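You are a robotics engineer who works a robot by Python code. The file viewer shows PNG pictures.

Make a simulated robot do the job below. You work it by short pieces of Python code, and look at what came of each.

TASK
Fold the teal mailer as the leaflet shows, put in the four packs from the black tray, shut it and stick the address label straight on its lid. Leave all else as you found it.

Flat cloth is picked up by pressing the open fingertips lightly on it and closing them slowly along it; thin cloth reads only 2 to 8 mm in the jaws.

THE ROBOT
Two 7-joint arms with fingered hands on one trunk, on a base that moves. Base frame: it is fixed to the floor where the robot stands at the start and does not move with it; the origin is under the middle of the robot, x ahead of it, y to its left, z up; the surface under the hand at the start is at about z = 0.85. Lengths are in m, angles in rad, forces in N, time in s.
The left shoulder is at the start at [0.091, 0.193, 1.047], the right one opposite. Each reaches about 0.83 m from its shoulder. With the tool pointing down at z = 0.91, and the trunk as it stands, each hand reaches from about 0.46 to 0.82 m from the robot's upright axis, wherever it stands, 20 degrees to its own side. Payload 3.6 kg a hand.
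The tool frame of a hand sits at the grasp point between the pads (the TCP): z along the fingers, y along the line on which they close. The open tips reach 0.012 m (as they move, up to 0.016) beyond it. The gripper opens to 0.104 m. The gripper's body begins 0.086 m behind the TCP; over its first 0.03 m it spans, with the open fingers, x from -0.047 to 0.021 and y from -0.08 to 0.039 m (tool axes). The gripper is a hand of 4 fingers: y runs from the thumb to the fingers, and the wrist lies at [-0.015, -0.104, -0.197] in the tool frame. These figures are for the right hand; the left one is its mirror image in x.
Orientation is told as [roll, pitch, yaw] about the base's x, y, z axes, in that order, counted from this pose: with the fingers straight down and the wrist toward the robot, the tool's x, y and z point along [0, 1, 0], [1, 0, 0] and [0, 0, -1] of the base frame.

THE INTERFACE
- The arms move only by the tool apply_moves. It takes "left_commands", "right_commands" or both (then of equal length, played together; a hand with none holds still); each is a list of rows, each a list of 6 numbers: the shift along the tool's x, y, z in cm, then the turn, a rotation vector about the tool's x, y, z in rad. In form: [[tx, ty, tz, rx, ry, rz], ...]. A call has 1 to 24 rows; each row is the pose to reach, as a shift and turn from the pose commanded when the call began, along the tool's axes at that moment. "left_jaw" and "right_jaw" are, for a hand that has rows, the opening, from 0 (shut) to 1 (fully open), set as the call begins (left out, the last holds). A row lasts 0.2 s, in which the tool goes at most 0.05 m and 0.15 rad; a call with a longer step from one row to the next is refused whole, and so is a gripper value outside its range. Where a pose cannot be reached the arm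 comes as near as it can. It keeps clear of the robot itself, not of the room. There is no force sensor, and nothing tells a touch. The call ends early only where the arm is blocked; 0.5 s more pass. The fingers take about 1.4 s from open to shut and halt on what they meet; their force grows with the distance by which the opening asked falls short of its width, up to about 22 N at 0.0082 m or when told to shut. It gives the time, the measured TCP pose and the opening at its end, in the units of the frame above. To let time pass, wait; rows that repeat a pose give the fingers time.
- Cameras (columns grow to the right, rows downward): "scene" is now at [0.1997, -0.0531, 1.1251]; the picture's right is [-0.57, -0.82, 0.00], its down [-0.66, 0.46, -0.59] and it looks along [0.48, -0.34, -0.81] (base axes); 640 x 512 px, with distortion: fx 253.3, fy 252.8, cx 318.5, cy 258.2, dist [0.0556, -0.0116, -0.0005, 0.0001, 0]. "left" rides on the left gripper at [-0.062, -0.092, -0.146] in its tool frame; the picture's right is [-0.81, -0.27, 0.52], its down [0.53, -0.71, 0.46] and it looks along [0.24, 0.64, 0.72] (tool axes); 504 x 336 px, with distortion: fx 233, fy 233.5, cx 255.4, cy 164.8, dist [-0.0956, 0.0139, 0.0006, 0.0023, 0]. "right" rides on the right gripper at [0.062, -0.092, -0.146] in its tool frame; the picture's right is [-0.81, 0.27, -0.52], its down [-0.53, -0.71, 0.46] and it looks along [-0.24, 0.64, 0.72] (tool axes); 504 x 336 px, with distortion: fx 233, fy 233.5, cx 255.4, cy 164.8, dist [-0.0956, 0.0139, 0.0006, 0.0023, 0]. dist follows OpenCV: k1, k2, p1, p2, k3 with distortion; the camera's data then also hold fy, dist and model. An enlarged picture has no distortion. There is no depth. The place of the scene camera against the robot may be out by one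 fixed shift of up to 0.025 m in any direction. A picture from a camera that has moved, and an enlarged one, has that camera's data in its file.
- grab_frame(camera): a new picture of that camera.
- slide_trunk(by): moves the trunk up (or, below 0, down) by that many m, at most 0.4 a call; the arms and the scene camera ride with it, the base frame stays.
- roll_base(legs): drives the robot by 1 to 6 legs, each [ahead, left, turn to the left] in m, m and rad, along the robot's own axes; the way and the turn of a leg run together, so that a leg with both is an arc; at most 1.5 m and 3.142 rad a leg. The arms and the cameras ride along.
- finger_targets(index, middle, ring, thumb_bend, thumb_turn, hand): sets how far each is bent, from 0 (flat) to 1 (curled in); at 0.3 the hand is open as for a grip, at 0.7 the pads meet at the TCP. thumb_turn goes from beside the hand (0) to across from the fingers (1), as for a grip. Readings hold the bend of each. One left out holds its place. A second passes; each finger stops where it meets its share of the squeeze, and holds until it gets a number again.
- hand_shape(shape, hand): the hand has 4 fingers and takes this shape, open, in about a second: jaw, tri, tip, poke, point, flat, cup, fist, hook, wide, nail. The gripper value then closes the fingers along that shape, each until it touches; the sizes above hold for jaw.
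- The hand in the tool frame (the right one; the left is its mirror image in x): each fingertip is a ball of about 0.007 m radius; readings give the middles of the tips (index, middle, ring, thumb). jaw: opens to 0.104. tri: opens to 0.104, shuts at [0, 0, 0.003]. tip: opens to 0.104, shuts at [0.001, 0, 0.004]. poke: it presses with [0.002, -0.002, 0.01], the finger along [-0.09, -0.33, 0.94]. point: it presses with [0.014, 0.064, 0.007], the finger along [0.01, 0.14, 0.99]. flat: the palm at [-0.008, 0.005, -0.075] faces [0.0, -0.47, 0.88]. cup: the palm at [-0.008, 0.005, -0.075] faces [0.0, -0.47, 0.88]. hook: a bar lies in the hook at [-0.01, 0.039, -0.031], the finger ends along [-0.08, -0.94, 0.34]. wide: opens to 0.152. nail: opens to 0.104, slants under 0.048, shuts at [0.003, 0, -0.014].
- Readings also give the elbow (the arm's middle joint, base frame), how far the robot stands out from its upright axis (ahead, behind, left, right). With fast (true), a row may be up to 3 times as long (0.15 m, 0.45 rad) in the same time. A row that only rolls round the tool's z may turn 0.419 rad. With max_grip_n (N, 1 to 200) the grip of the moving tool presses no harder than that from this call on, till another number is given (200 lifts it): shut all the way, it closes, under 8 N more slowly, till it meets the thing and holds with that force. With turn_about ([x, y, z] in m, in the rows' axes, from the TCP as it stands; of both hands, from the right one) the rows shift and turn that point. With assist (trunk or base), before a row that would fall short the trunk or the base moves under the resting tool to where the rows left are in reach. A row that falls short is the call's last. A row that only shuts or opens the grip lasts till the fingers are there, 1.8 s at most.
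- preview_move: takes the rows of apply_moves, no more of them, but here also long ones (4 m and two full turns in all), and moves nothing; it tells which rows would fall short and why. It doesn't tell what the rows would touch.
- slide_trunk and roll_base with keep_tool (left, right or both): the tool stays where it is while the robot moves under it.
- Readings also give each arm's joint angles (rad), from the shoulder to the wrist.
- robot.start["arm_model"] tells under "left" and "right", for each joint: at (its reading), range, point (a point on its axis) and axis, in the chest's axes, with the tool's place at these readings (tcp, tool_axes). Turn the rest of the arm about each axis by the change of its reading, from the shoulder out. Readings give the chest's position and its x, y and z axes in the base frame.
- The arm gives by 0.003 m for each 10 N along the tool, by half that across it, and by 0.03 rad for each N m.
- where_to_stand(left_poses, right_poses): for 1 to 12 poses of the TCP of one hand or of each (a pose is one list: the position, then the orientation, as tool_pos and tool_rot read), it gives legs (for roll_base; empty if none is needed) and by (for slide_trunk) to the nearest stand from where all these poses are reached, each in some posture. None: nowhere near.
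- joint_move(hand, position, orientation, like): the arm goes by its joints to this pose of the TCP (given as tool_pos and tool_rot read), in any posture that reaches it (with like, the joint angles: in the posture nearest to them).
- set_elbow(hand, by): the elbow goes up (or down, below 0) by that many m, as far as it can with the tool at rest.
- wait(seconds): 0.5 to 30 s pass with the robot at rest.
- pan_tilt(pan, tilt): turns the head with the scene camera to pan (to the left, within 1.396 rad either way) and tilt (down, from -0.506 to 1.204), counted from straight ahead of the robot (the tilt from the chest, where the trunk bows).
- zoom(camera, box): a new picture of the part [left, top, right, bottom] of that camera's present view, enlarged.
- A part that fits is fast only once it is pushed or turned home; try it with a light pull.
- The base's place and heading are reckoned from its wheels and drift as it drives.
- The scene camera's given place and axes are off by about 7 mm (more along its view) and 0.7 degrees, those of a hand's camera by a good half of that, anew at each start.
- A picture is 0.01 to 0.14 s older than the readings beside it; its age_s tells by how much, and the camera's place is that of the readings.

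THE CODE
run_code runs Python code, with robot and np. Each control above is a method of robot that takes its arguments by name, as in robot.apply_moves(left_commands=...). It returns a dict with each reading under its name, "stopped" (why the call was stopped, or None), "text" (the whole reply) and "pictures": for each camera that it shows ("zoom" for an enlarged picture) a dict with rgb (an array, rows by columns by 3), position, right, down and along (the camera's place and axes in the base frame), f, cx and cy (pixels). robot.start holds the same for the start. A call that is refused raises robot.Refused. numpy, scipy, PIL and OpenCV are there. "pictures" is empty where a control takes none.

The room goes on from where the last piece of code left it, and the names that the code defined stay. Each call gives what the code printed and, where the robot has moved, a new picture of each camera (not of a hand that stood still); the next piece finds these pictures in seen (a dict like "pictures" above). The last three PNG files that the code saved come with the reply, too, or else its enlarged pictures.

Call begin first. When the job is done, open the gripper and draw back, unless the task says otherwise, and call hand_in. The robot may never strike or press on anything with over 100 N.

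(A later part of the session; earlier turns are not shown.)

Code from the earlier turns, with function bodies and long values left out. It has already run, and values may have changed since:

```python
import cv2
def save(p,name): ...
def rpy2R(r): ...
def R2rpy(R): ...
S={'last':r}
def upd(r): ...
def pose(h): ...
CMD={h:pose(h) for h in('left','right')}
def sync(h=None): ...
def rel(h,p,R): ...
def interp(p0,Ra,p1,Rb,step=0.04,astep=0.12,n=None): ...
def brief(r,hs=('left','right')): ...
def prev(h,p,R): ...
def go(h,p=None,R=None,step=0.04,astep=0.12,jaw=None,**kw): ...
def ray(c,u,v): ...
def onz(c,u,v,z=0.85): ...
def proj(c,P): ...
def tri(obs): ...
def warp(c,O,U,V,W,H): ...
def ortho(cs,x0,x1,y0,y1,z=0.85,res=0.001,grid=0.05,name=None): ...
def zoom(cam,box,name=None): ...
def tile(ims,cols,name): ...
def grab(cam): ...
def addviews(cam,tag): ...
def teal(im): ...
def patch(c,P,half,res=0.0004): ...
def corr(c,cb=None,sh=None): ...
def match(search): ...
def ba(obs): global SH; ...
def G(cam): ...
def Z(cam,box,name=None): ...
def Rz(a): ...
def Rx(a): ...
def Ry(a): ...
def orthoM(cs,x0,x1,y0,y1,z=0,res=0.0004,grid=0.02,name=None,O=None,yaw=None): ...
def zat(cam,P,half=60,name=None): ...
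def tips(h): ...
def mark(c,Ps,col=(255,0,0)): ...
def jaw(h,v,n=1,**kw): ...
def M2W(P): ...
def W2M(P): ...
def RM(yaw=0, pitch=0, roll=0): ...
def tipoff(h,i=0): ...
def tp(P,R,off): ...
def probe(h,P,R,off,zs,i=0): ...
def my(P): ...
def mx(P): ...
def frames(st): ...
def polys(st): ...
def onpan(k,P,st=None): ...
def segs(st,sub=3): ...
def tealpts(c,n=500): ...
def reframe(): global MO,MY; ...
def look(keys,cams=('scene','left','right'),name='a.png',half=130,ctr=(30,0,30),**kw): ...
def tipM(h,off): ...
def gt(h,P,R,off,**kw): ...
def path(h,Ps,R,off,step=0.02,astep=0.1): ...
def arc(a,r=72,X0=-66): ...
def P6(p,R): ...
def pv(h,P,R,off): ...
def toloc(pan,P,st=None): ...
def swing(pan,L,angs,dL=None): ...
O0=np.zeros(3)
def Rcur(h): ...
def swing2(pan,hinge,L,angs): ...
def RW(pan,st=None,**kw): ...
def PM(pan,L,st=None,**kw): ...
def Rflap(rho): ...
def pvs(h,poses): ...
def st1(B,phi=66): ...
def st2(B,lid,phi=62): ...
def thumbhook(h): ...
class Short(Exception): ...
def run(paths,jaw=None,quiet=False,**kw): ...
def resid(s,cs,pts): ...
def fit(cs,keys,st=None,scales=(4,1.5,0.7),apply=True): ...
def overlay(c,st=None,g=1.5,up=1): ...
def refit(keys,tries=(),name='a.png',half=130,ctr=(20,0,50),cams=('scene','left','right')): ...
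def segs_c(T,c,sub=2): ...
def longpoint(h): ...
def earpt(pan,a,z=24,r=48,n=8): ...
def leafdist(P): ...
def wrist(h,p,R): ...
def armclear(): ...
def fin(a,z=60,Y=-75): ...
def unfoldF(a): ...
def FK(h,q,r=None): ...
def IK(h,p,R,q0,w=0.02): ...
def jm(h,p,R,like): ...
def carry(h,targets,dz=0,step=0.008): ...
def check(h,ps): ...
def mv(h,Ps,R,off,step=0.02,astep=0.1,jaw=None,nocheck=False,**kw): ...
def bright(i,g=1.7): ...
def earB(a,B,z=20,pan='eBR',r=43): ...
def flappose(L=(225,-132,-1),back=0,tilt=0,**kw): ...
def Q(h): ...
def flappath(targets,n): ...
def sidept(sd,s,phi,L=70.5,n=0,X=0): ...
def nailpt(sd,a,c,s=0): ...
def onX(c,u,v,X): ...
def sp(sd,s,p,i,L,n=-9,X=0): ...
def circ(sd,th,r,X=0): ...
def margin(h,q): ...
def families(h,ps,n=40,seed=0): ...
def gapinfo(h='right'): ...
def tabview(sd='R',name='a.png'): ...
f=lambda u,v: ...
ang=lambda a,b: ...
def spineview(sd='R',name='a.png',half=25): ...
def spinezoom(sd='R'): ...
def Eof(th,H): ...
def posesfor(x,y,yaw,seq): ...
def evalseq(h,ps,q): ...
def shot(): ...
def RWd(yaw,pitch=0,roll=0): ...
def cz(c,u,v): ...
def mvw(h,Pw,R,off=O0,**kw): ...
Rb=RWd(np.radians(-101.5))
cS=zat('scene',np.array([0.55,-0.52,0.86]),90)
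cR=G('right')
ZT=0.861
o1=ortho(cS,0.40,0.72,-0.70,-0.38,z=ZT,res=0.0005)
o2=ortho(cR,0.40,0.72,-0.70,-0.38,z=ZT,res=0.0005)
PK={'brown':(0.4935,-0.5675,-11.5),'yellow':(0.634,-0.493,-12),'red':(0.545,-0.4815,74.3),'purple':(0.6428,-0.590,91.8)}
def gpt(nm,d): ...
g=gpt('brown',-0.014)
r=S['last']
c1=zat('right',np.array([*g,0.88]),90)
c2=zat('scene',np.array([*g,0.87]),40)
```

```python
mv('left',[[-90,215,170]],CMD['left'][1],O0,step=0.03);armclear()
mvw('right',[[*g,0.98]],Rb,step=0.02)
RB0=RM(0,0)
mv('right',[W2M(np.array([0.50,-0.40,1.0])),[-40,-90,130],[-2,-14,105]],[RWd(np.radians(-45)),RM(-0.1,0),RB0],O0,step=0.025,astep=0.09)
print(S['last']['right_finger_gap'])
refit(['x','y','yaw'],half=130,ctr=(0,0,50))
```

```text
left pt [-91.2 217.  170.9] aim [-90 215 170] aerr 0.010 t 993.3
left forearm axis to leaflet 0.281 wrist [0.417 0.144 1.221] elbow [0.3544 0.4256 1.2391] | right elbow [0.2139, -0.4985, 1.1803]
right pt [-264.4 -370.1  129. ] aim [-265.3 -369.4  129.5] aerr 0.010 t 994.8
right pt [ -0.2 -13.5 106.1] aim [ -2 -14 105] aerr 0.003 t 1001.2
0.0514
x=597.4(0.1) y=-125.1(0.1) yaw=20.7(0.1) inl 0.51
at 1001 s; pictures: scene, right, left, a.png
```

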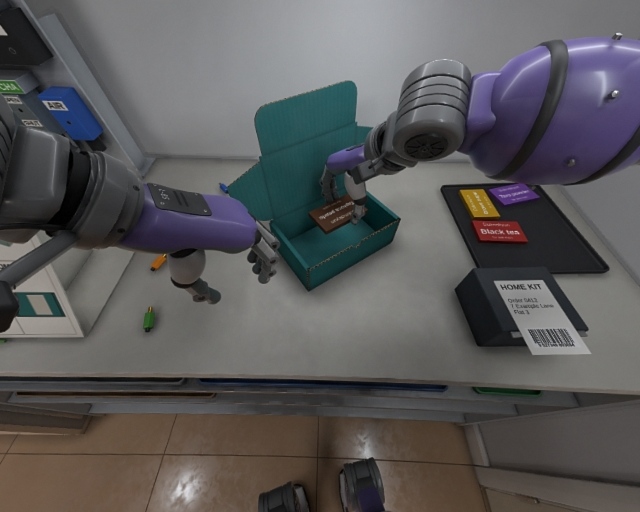

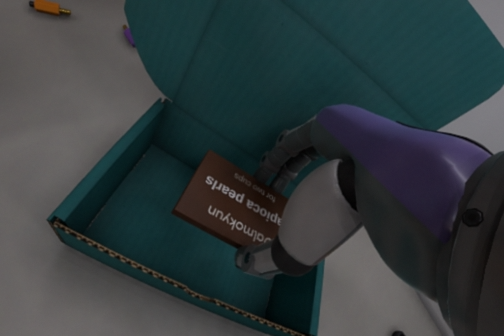

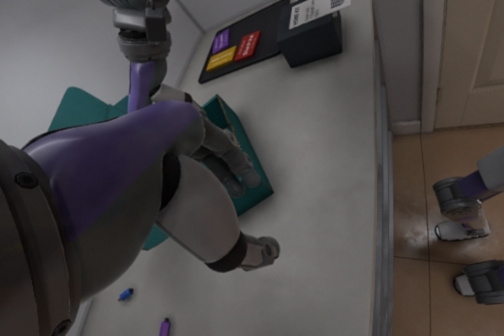

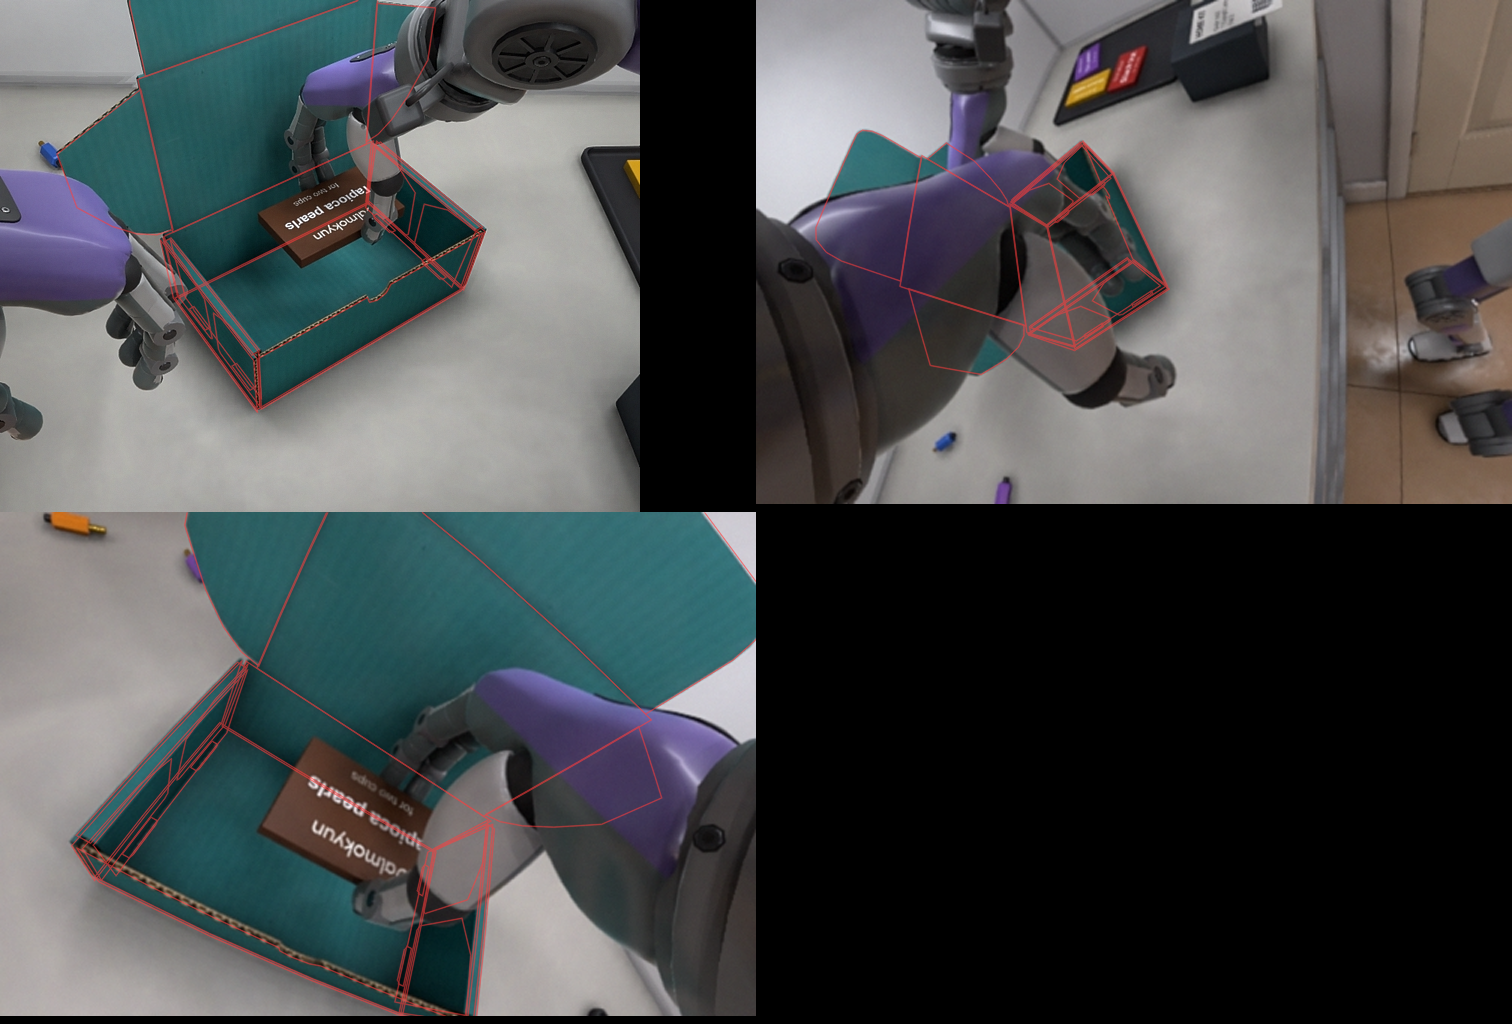

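```python
reframe();RB0=RM(0,0)
mv('right',[[1,-14,60],[1,-14,25],[1,-14,14.5]],RB0,O0,step=0.01)
r=jaw('right',0.64,n=4);print(r['right_finger_gap'])
mv('right',[[1,-14,35],[-2,-14,110]],RB0,O0,step=0.015)
refit(['x','y','yaw'],half=130,ctr=(0,0,50),cams=('scene','right'))
```

```text
right pt [  0.5 -12.7  14.6] aim [  1.  -14.   14.5] aerr 0.002 t 1003.9
0.067
right pt [ -2.5 -13.  111. ] aim [ -2 -14 110] aerr 0.004 t 1007.7
x=597.5(0.1) y=-125.2(0.1) yaw=20.6(0.1) inl 0.46
at 1008 s; pictures: scene, right, a.png
```

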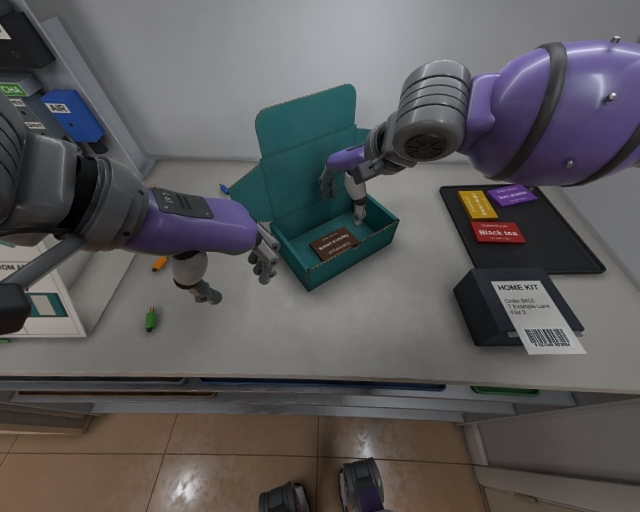

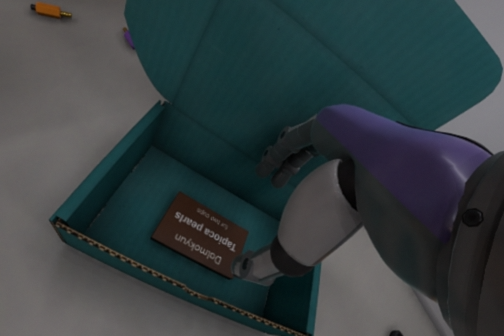

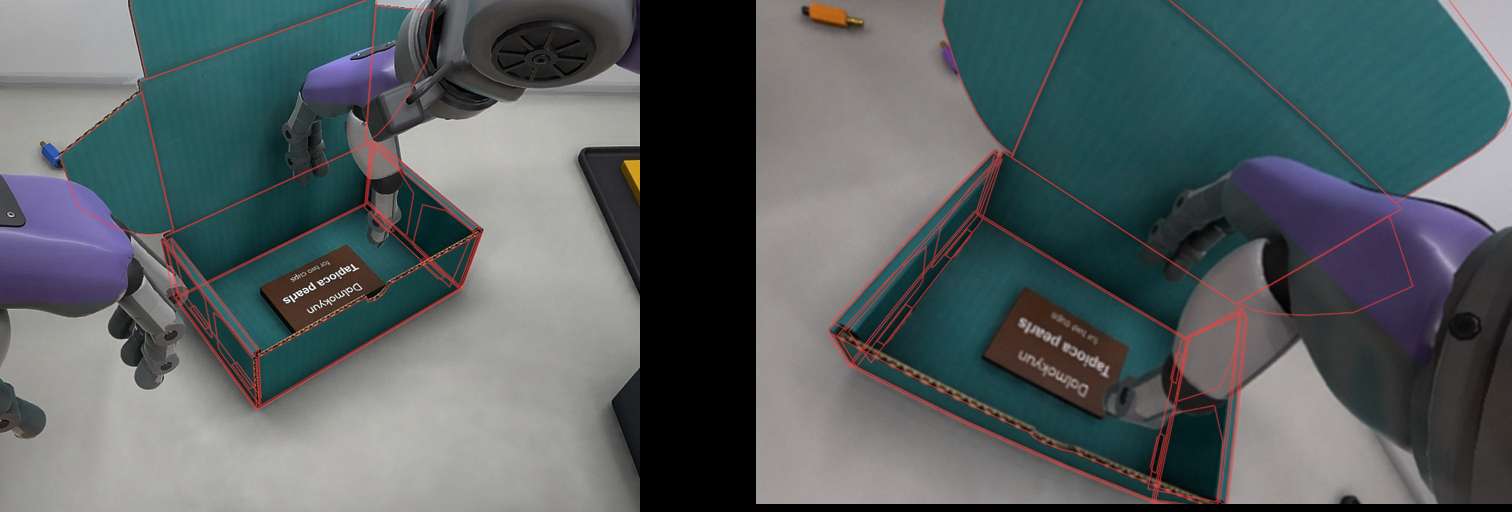

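```python
def topack(nm,d,yw,op=0.65):
    g=gpt(nm,d);R=RWd(np.radians(yw))
    mv('right',[[-40,-90,135],W2M(np.array([0.52,-0.40,1.0])),W2M(np.array([*g,0.95]))],[RM(-0.1,0),RWd(np.radians((yw+10)/2)),R],O0,step=0.03,astep=0.11,jaw=op)
    mvw('right',[[*g,0.89],[*g,0.872]],R,step=0.015)
    c1=zat('right',np.array([*g,0.86]),90);c2=zat('scene',np.array([*g,0.86]),40)
    tile([cv2.resize(bright(c1,2.5),None,fx=1.3,fy=1.3),bright(c2,2.2)],2,'a.png');print(tips('right').round(4))
    return g,R
def grasp(g,R):
    mvw('right',[[*g,0.8635]],R,step=0.004);print(tips('right').round(4))
    r=jaw('right',0.3,n=4,max_grip_n=10);print(r['right_finger_gap'])
    mvw('right',[[*g,0.875],[*g,0.89]],R,step=0.005);print(S['last']['right_finger_gap'])
    c1=zat('right',np.array([*g,0.88]),90);c2=zat('scene',np.array([*g,0.87]),40)
    tile([cv2.resize(bright(c1,2.5),None,fx=1.3,fy=1.3),bright(c2,2.2)],2,'a.png')
def tobox(g,R,yw,dy,z):
    mvw('right',[[*g,0.97]],R,step=0.02)
    mv('right',[W2M(np.array([0.52,-0.40,1.0])),[-40,-90,130],[0,dy,105]],[RWd(np.radians((yw+10)/2)),RM(-0.1,0),RB0],O0,step=0.025,astep=0.09)
    print(S['last']['right_finger_gap'])
    if S['last']['right_finger_gap']<0.045: raise Short('lost')
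    mv('right',[[1,dy,z+40],[1,dy,z+10],[1,dy,z]],RB0,O0,step=0.01)
    r=jaw('right',0.64,n=4)
    mv('right',[[1,dy,z+20],[-2,dy,115]],RB0,O0,step=0.015)
    refit(['x','y','yaw'],half=130,ctr=(0,0,50),cams=('scene','right'))
g,Rg=topack('yellow',-0.019,-102,0.64)
```

```text
right pt [-109.7 -346.1   99.7] aim [-111.7 -346.8   99.5] aerr 0.003 t 1012.6
right pt [-111.9 -347.    20.1] aim [-111.7 -346.8   21.5] aerr 0.003 t 1014.1
[[ 0.6161 -0.5304  0.8673]
 [ 0.599  -0.5267  0.8663]
 [ 0.5921 -0.4769  0.926 ]
 [ 0.6245 -0.4483  0.8678]]
at 1014 s; pictures: scene, right, a.png
```

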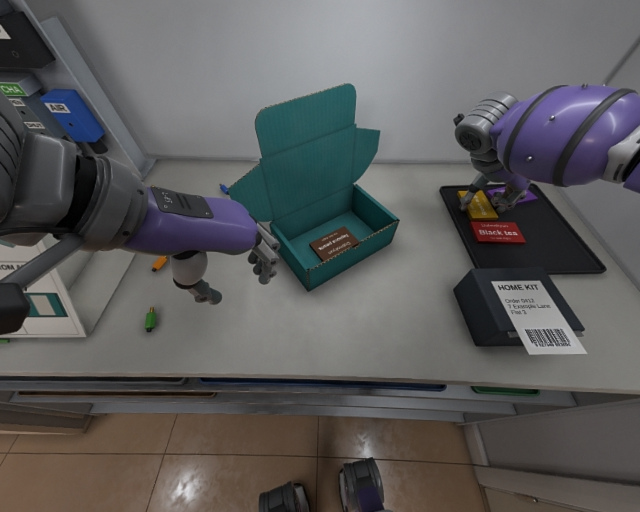

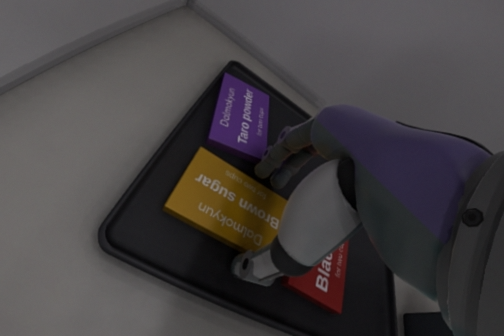

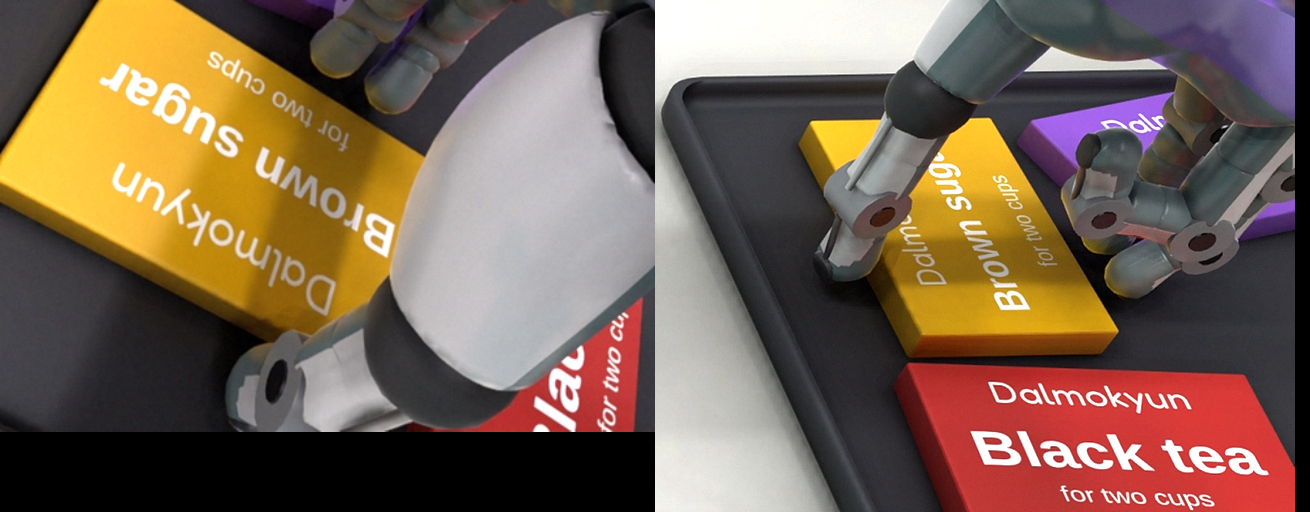

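```python
grasp(g,Rg)
```

```text
right pt [-111.1 -347.6   14.7] aim [-111.7 -346.8   13. ] aerr 0.003 t 1015.0
[[ 0.617  -0.5308  0.862 ]
 [ 0.5999 -0.527   0.8609]
 [ 0.593  -0.477   0.9206]
 [ 0.6256 -0.4486  0.8623]]
0.052
right pt [-110.5 -345.7   39.4] aim [-111.7 -346.8   39.5] aerr 0.003 t 1018.2
0.0518
at 1018 s; pictures: scene, right, a.png
```

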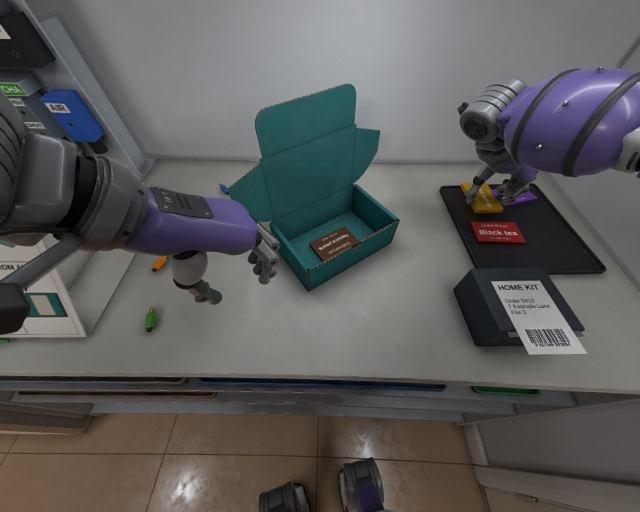

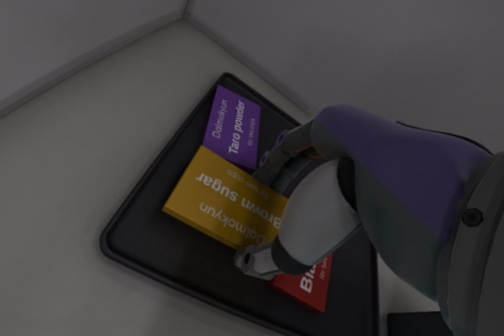

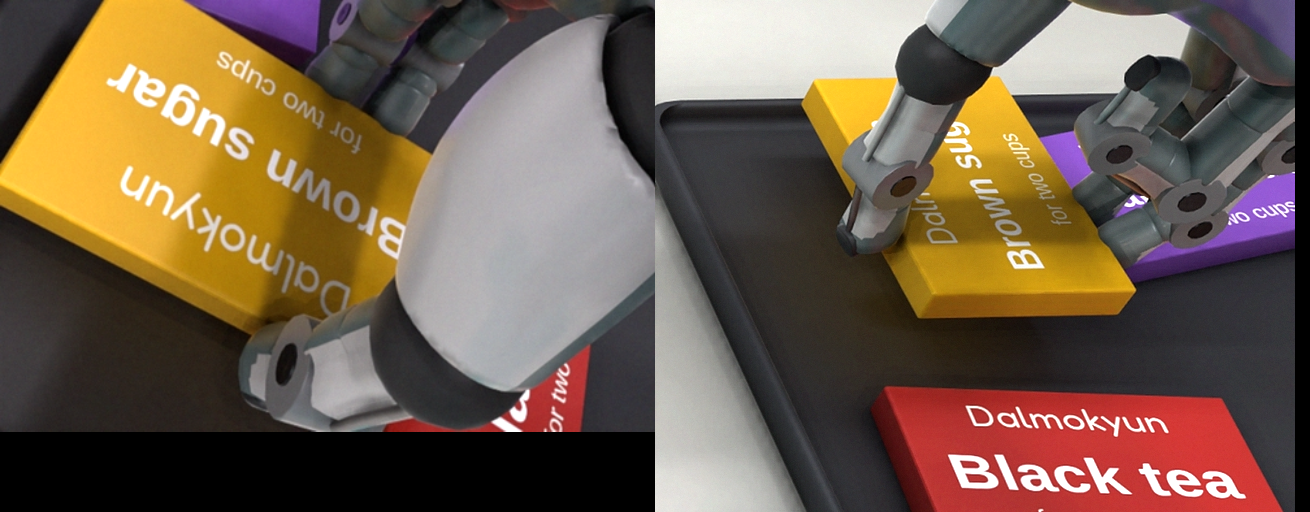

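```python
tobox(g,Rg,-102,-19,23.5)
```

```text
right pt [-110.2 -346.5  118.7] aim [-111.7 -346.8  119.5] aerr 0.003 t 1019.4
right pt [ -1.6 -19.4 106.3] aim [  0 -19 105] aerr 0.005 t 1025.7
0.0517
right pt [  1.  -18.7  23.7] aim [  1.  -19.   23.5] aerr 0.005 t 1028.2
right pt [ -3.2 -19.1 116. ] aim [ -2 -19 115] aerr 0.008 t 1031.9
x=597.3(0.1) y=-125.2(0.1) yaw=20.7(0.1) inl 0.47
at 1032 s; pictures: scene, right, a.png
```

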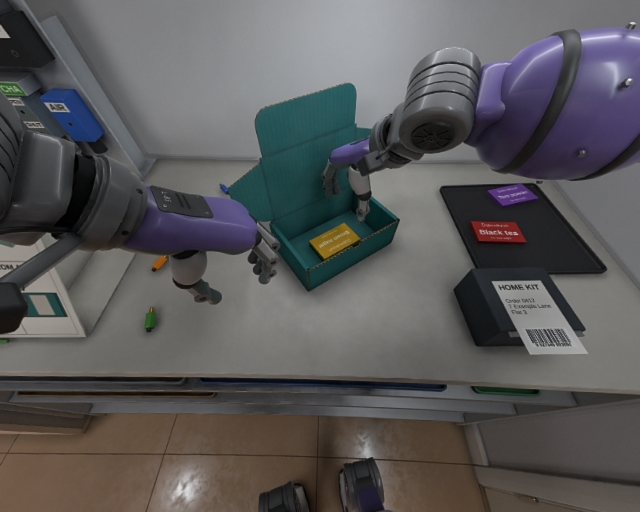

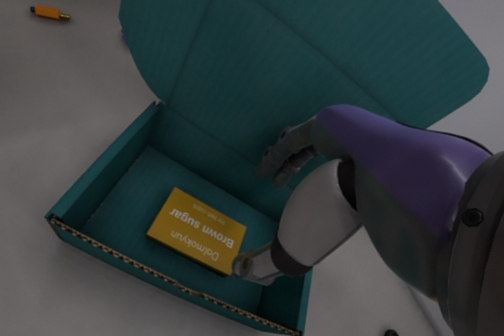

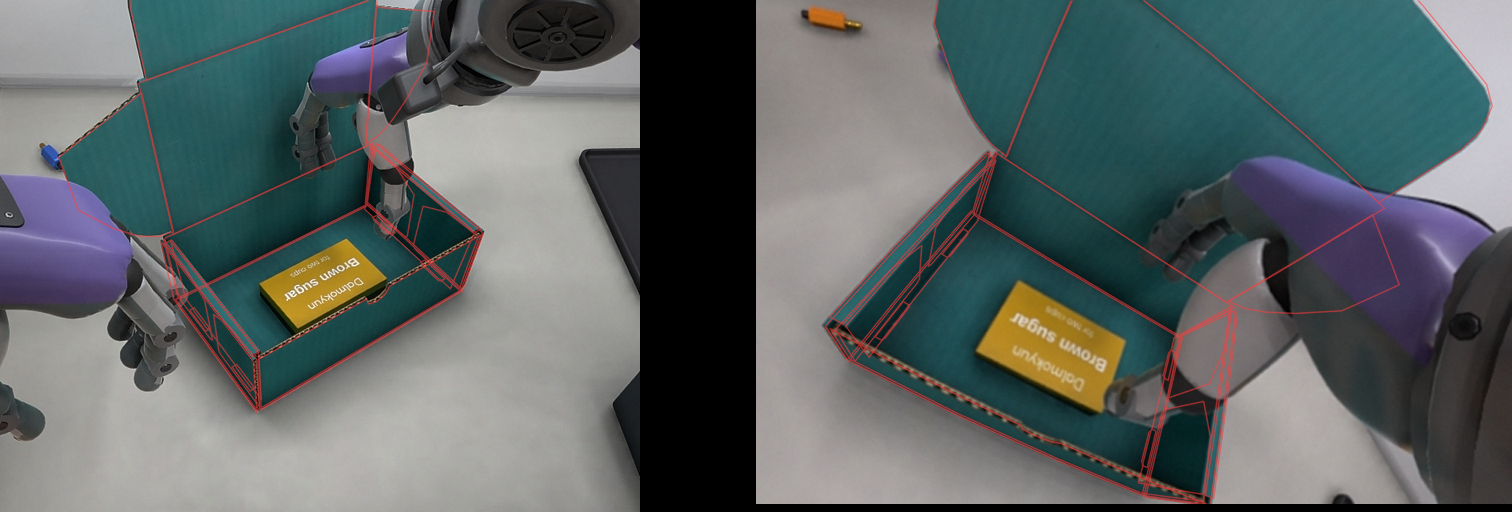

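```python
g,Rg=topack('red',0.0,-15.7,0.68)
grasp(g,Rg)
```

```text
right pt [-174.3 -316.1   98.7] aim [-174.9 -314.9   99.5] aerr 0.001 t 1035.2
right pt [-175.8 -317.2   20.8] aim [-174.9 -314.9   21.5] aerr 0.003 t 1036.8
[[ 0.5879 -0.4878  0.8673]
 [ 0.5825 -0.5043  0.8682]
 [ 0.5311 -0.5063  0.9264]
 [ 0.5035 -0.4722  0.8682]]
right pt [-173.8 -314.7   13.8] aim [-174.9 -314.9   13. ] aerr 0.003 t 1037.9
[[ 0.5889 -0.4847  0.8603]
 [ 0.5842 -0.5016  0.8613]
 [ 0.5321 -0.5032  0.9194]
 [ 0.5045 -0.4691  0.8612]]
0.0514
right pt [-175.  -314.1   39.6] aim [-174.9 -314.9   39.5] aerr 0.002 t 1041.2
0.0512
at 1041 s; pictures: scene, right, a.png
```

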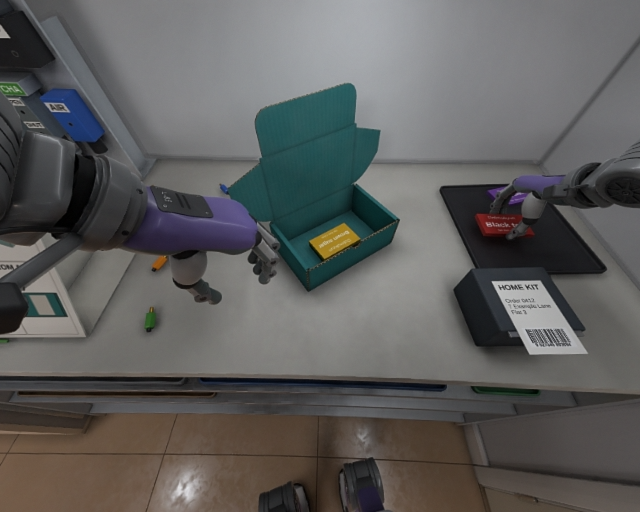

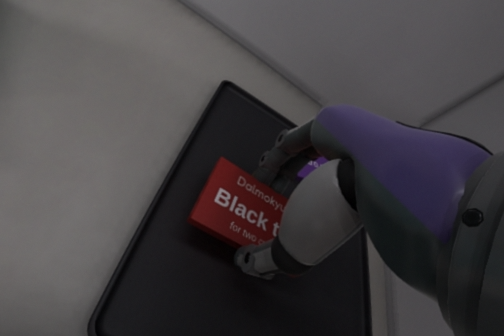

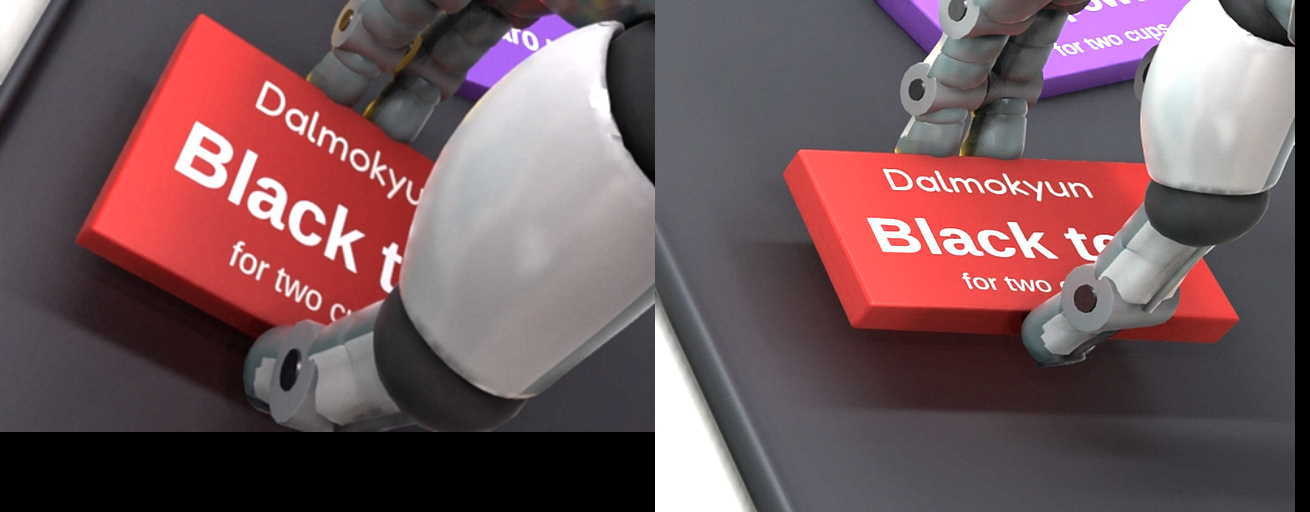

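```python
tobox(g,Rg,-15.7,0,32.5)
import shutil;shutil.copy('a.png','b.png')
g=gpt('purple',0.002);Rg=RWd(np.radians(-88.2))
mv('right',[[-40,-90,135],W2M(np.array([0.52,-0.40,1.0])),W2M(np.array([*g,0.95]))],[RM(-0.1,0),RWd(np.radians(-40)),Rg],O0,step=0.03,astep=0.11,jaw=1.0)
mvw('right',[[*g,0.89],[*g,0.873]],Rg,step=0.015)
c1=zat('right',np.array([*g,0.86]),120);c2=zat('scene',np.array([*g,0.86]),45)
tile([cv2.resize(bright(c1,2.5),None,fx=1.3,fy=1.3),bright(c2,2.2)],2,'a.png');print(tips('right').round(4));print([l for l in S['last']['text'].split('\n') if 'stands' in l])
```

```text
right pt [-176.5 -315.4  119.9] aim [-174.9 -314.9  119.5] aerr 0.002 t 1042.3
right pt [ -0.6  -0.1 106.9] aim [  0   0 105] aerr 0.004 t 1046.2
0.0512
right pt [ 1.8  0.6 35. ] aim [ 1.   0.  32.5] aerr 0.002 t 1048.5
right pt [ -2.8  -1.6 115.8] aim [ -2   0 115] aerr 0.002 t 1052.1
x=597.1(0.1) y=-124.7(0.1) yaw=20.5(0.1) inl 0.47
right pt [-119.2 -452.2   98.6] aim [-121.1 -449.    99.5] aerr 0.008 t 1056.8
right pt [-120.6 -449.2   22.3] aim [-121.1 -449.    22.5] aerr 0.008 t 1058.3
[[ 0.6546 -0.6465  0.8689]
 [ 0.6379 -0.6468  0.869 ]
 [ 0.6179 -0.5818  0.9274]
 [ 0.6412 -0.5276  0.8714]]
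['stands out: [0.629, 0.26, 0.491, 0.666]']
at 1058 s; pictures: scene, right, b.png, a.png
```

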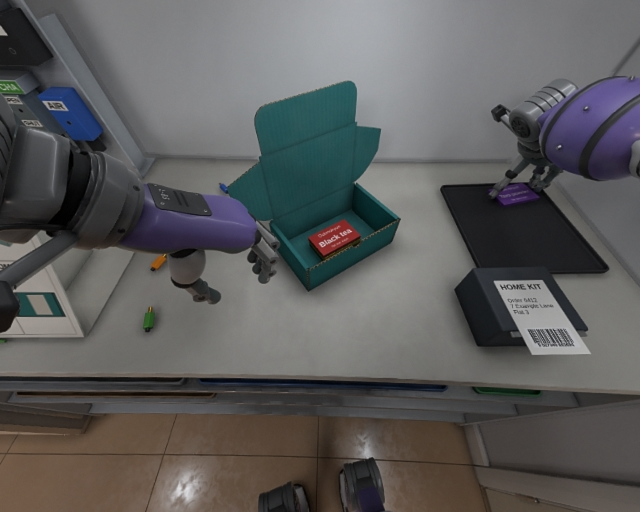

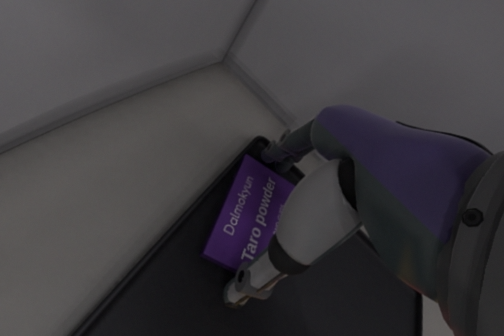

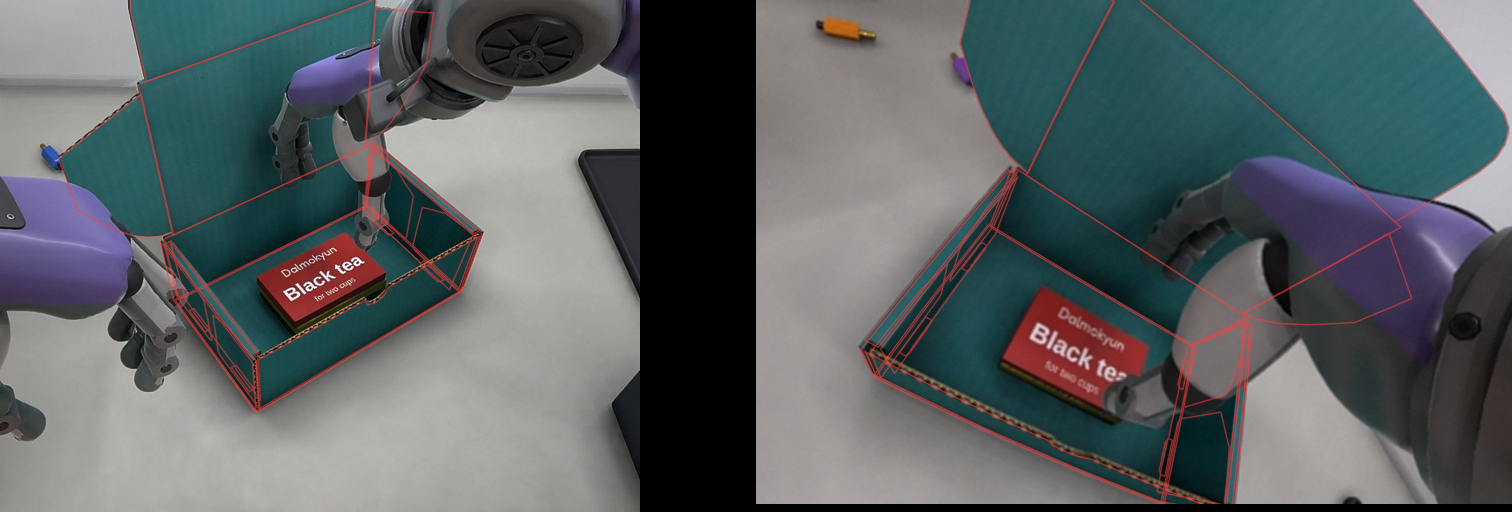

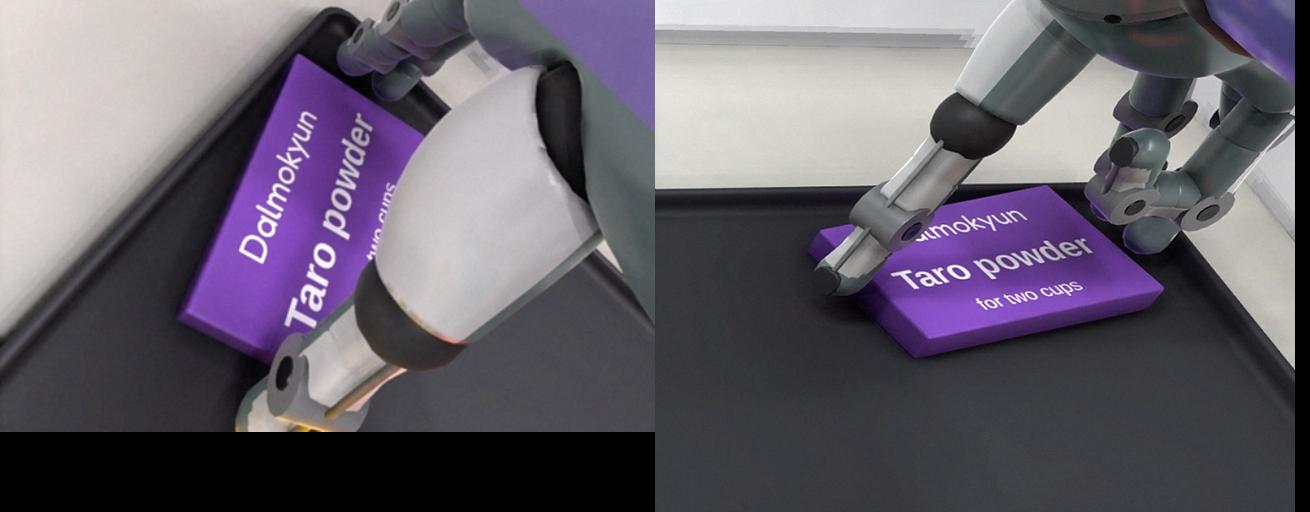

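```python
mvw('right',[[*g,0.864]],Rg,step=0.003);print(tips('right').round(4))
r=jaw('right',0.6,n=3,max_grip_n=8);print(r['right_finger_gap'],r['right_fingertips'])
mvw('right',[[*g,0.868]],Rg,step=0.002);print(S['last']['right_finger_gap'])
c2=zat('scene',np.array([*g,0.86]),45)
g2=np.array([0.565,-0.515]);Rg2=RWd(np.radians(-98))
mvw('right',[[0.62,-0.57,0.868],[*g2,0.868]],[Rg,Rg2],step=0.008);print(S['last']['right_finger_gap'])
c3=zat('scene',np.array([*g2,0.86]),60)
tile([bright(c2,2.2),bright(c3,2.2)],2,'a.png')
```

```text
right pt [-119.9 -449.6   15.1] aim [-121.1 -449.    13.5] aerr 0.007 t 1059.3
[[ 0.6553 -0.6466  0.862 ]
 [ 0.6386 -0.647   0.8621]
 [ 0.6186 -0.5816  0.9201]
 [ 0.642  -0.5277  0.8639]]
0.0879 [[0.0085, 0.0538, 0.0022], [-0.0085, 0.0543, 0.0034], [-0.0251, -0.0071, -0.061], [0.0002, -0.0504, 0.003]]
right pt [-120.1 -449.2   18.3] aim [-121.1 -449.    17.5] aerr 0.007 t 1061.5
0.0885
right pt [-167.5 -353.2   18.5] aim [-168.  -353.3   17.5] aerr 0.006 t 1064.8
0.0896
at 1065 s; pictures: scene, right, a.png
```

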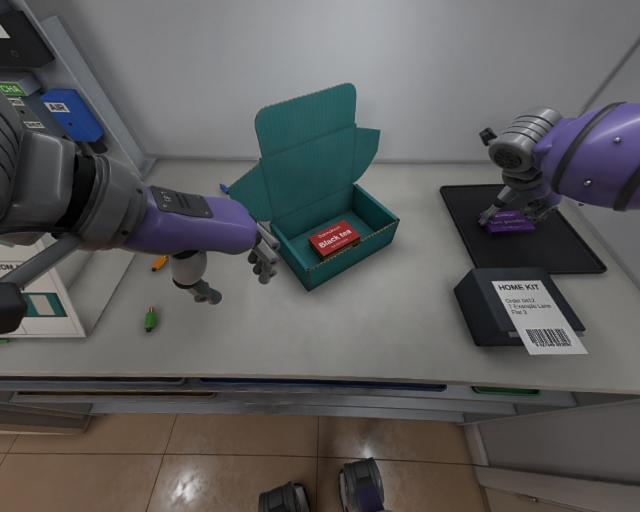

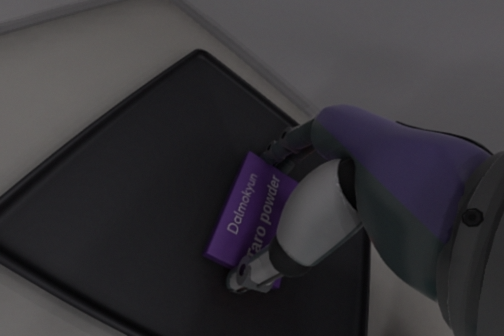

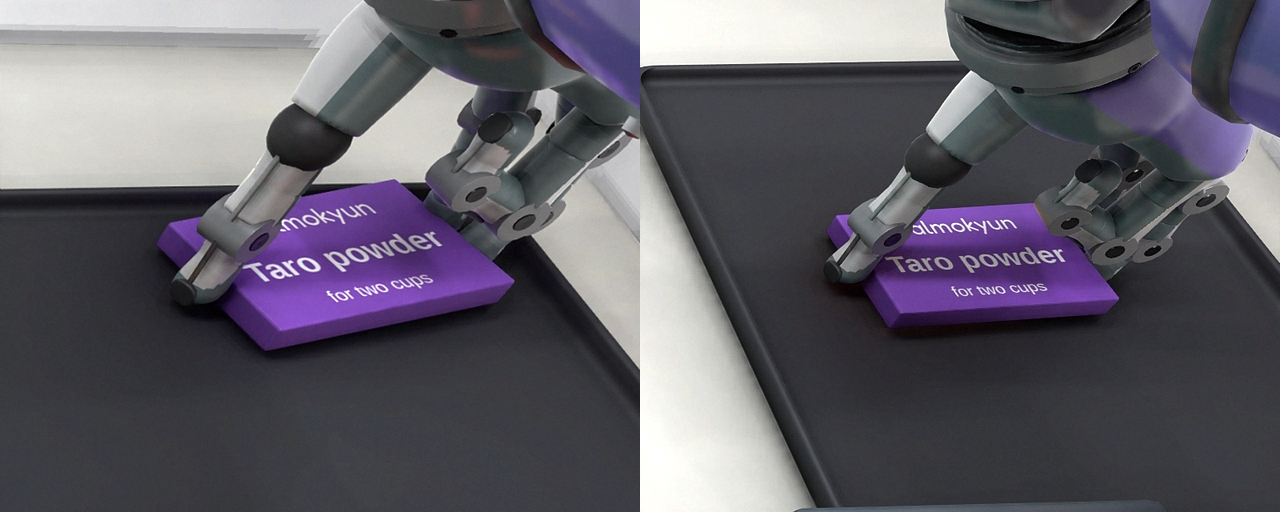

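```python
mvw('right',[[*g2,0.8655]],Rg2,step=0.003)
jaw('right',1.0,n=3)
mvw('right',[[*g2,0.885],[*g2,0.92]],Rg2,step=0.012)
Rg=RWd(np.radians(-8))
mvw('right',[[*g2,0.92]],Rg,step=0.012,astep=0.12,jaw=0.7)
cS=zat('scene',np.array([0.55,-0.52,0.86]),90);cR=G('right')
o1=ortho(cS,0.40,0.72,-0.70,-0.38,z=ZT,res=0.0005);o2=ortho(cR,0.40,0.72,-0.70,-0.38,z=ZT,res=0.0005)
tile([bright(o1,1.8),bright(o2,2)],2,'a.png')
```

```text
right pt [-167.8 -353.4   15.6] aim [-168.  -353.3   15. ] aerr 0.006 t 1065.4
right pt [-167.5 -354.4   70.4] aim [-168.  -353.3   69.5] aerr 0.006 t 1072.5
right pt [-166.9 -354.3   70.4] aim [-168.  -353.3   69.5] aerr 0.007 t 1075.8
at 1076 s; pictures: scene, right, a.png
```

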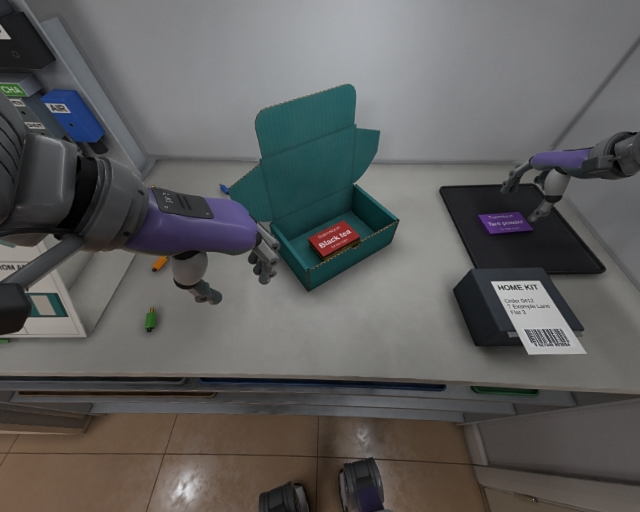

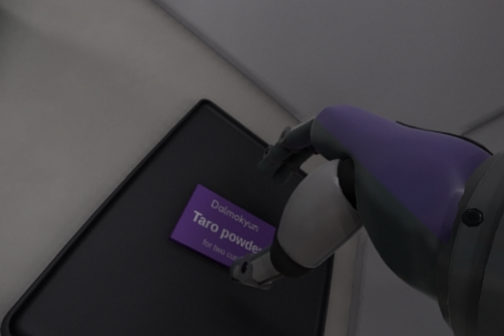

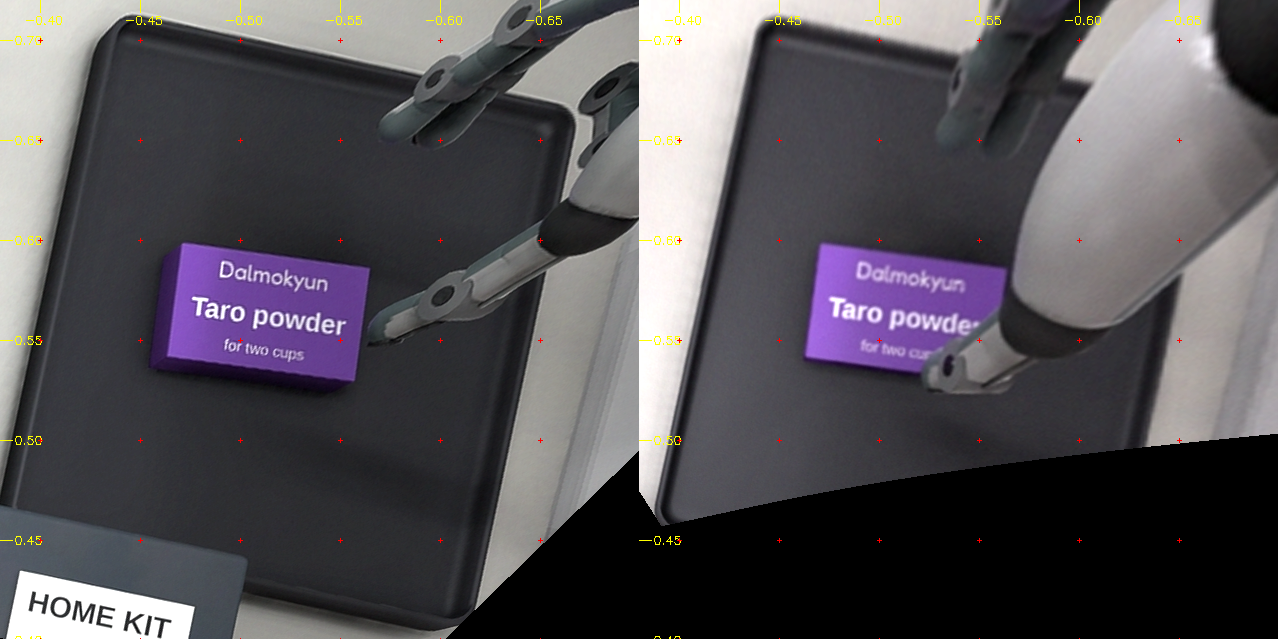

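```python
g=np.array([0.564,-0.5143]);Rg=RWd(np.radians(-7.6))
mvw('right',[[*g,0.89],[*g,0.872]],Rg,step=0.012)
grasp(g,Rg)
assert 0.048<S['last']['right_finger_gap']<0.056
tobox(g,Rg,-7.6,0,42.5)
```

```text
right pt [-166.8 -351.5   22.1] aim [-168.7 -352.3   21.5] aerr 0.005 t 1077.2
right pt [-167.7 -353.1   16.1] aim [-168.7 -352.3   13. ] aerr 0.002 t 1078.1
[[ 0.6091 -0.5127  0.8632]
 [ 0.6065 -0.5295  0.8642]
 [ 0.5541 -0.5385  0.9229]
 [ 0.5221 -0.5091  0.8633]]
0.0529
right pt [-167.7 -351.3   39. ] aim [-168.7 -352.3   39.5] aerr 0.006 t 1081.6
0.053
right pt [-169.5 -351.4  118.2] aim [-168.7 -352.3  119.5] aerr 0.007 t 1082.8
right pt [ -0.9   1.  104. ] aim [  0   0 105] aerr 0.002 t 1087.1
0.0522
right pt [ 0.7  0.2 43.9] aim [ 1.   0.  42.5] aerr 0.005 t 1089.2
right pt [ -1.9  -0.5 114.5] aim [ -2   0 115] aerr 0.004 t 1092.5
x=596.7(0.1) y=-124.7(0.1) yaw=20.5(0.1) inl 0.45
at 1092 s; pictures: scene, right, a.png
```

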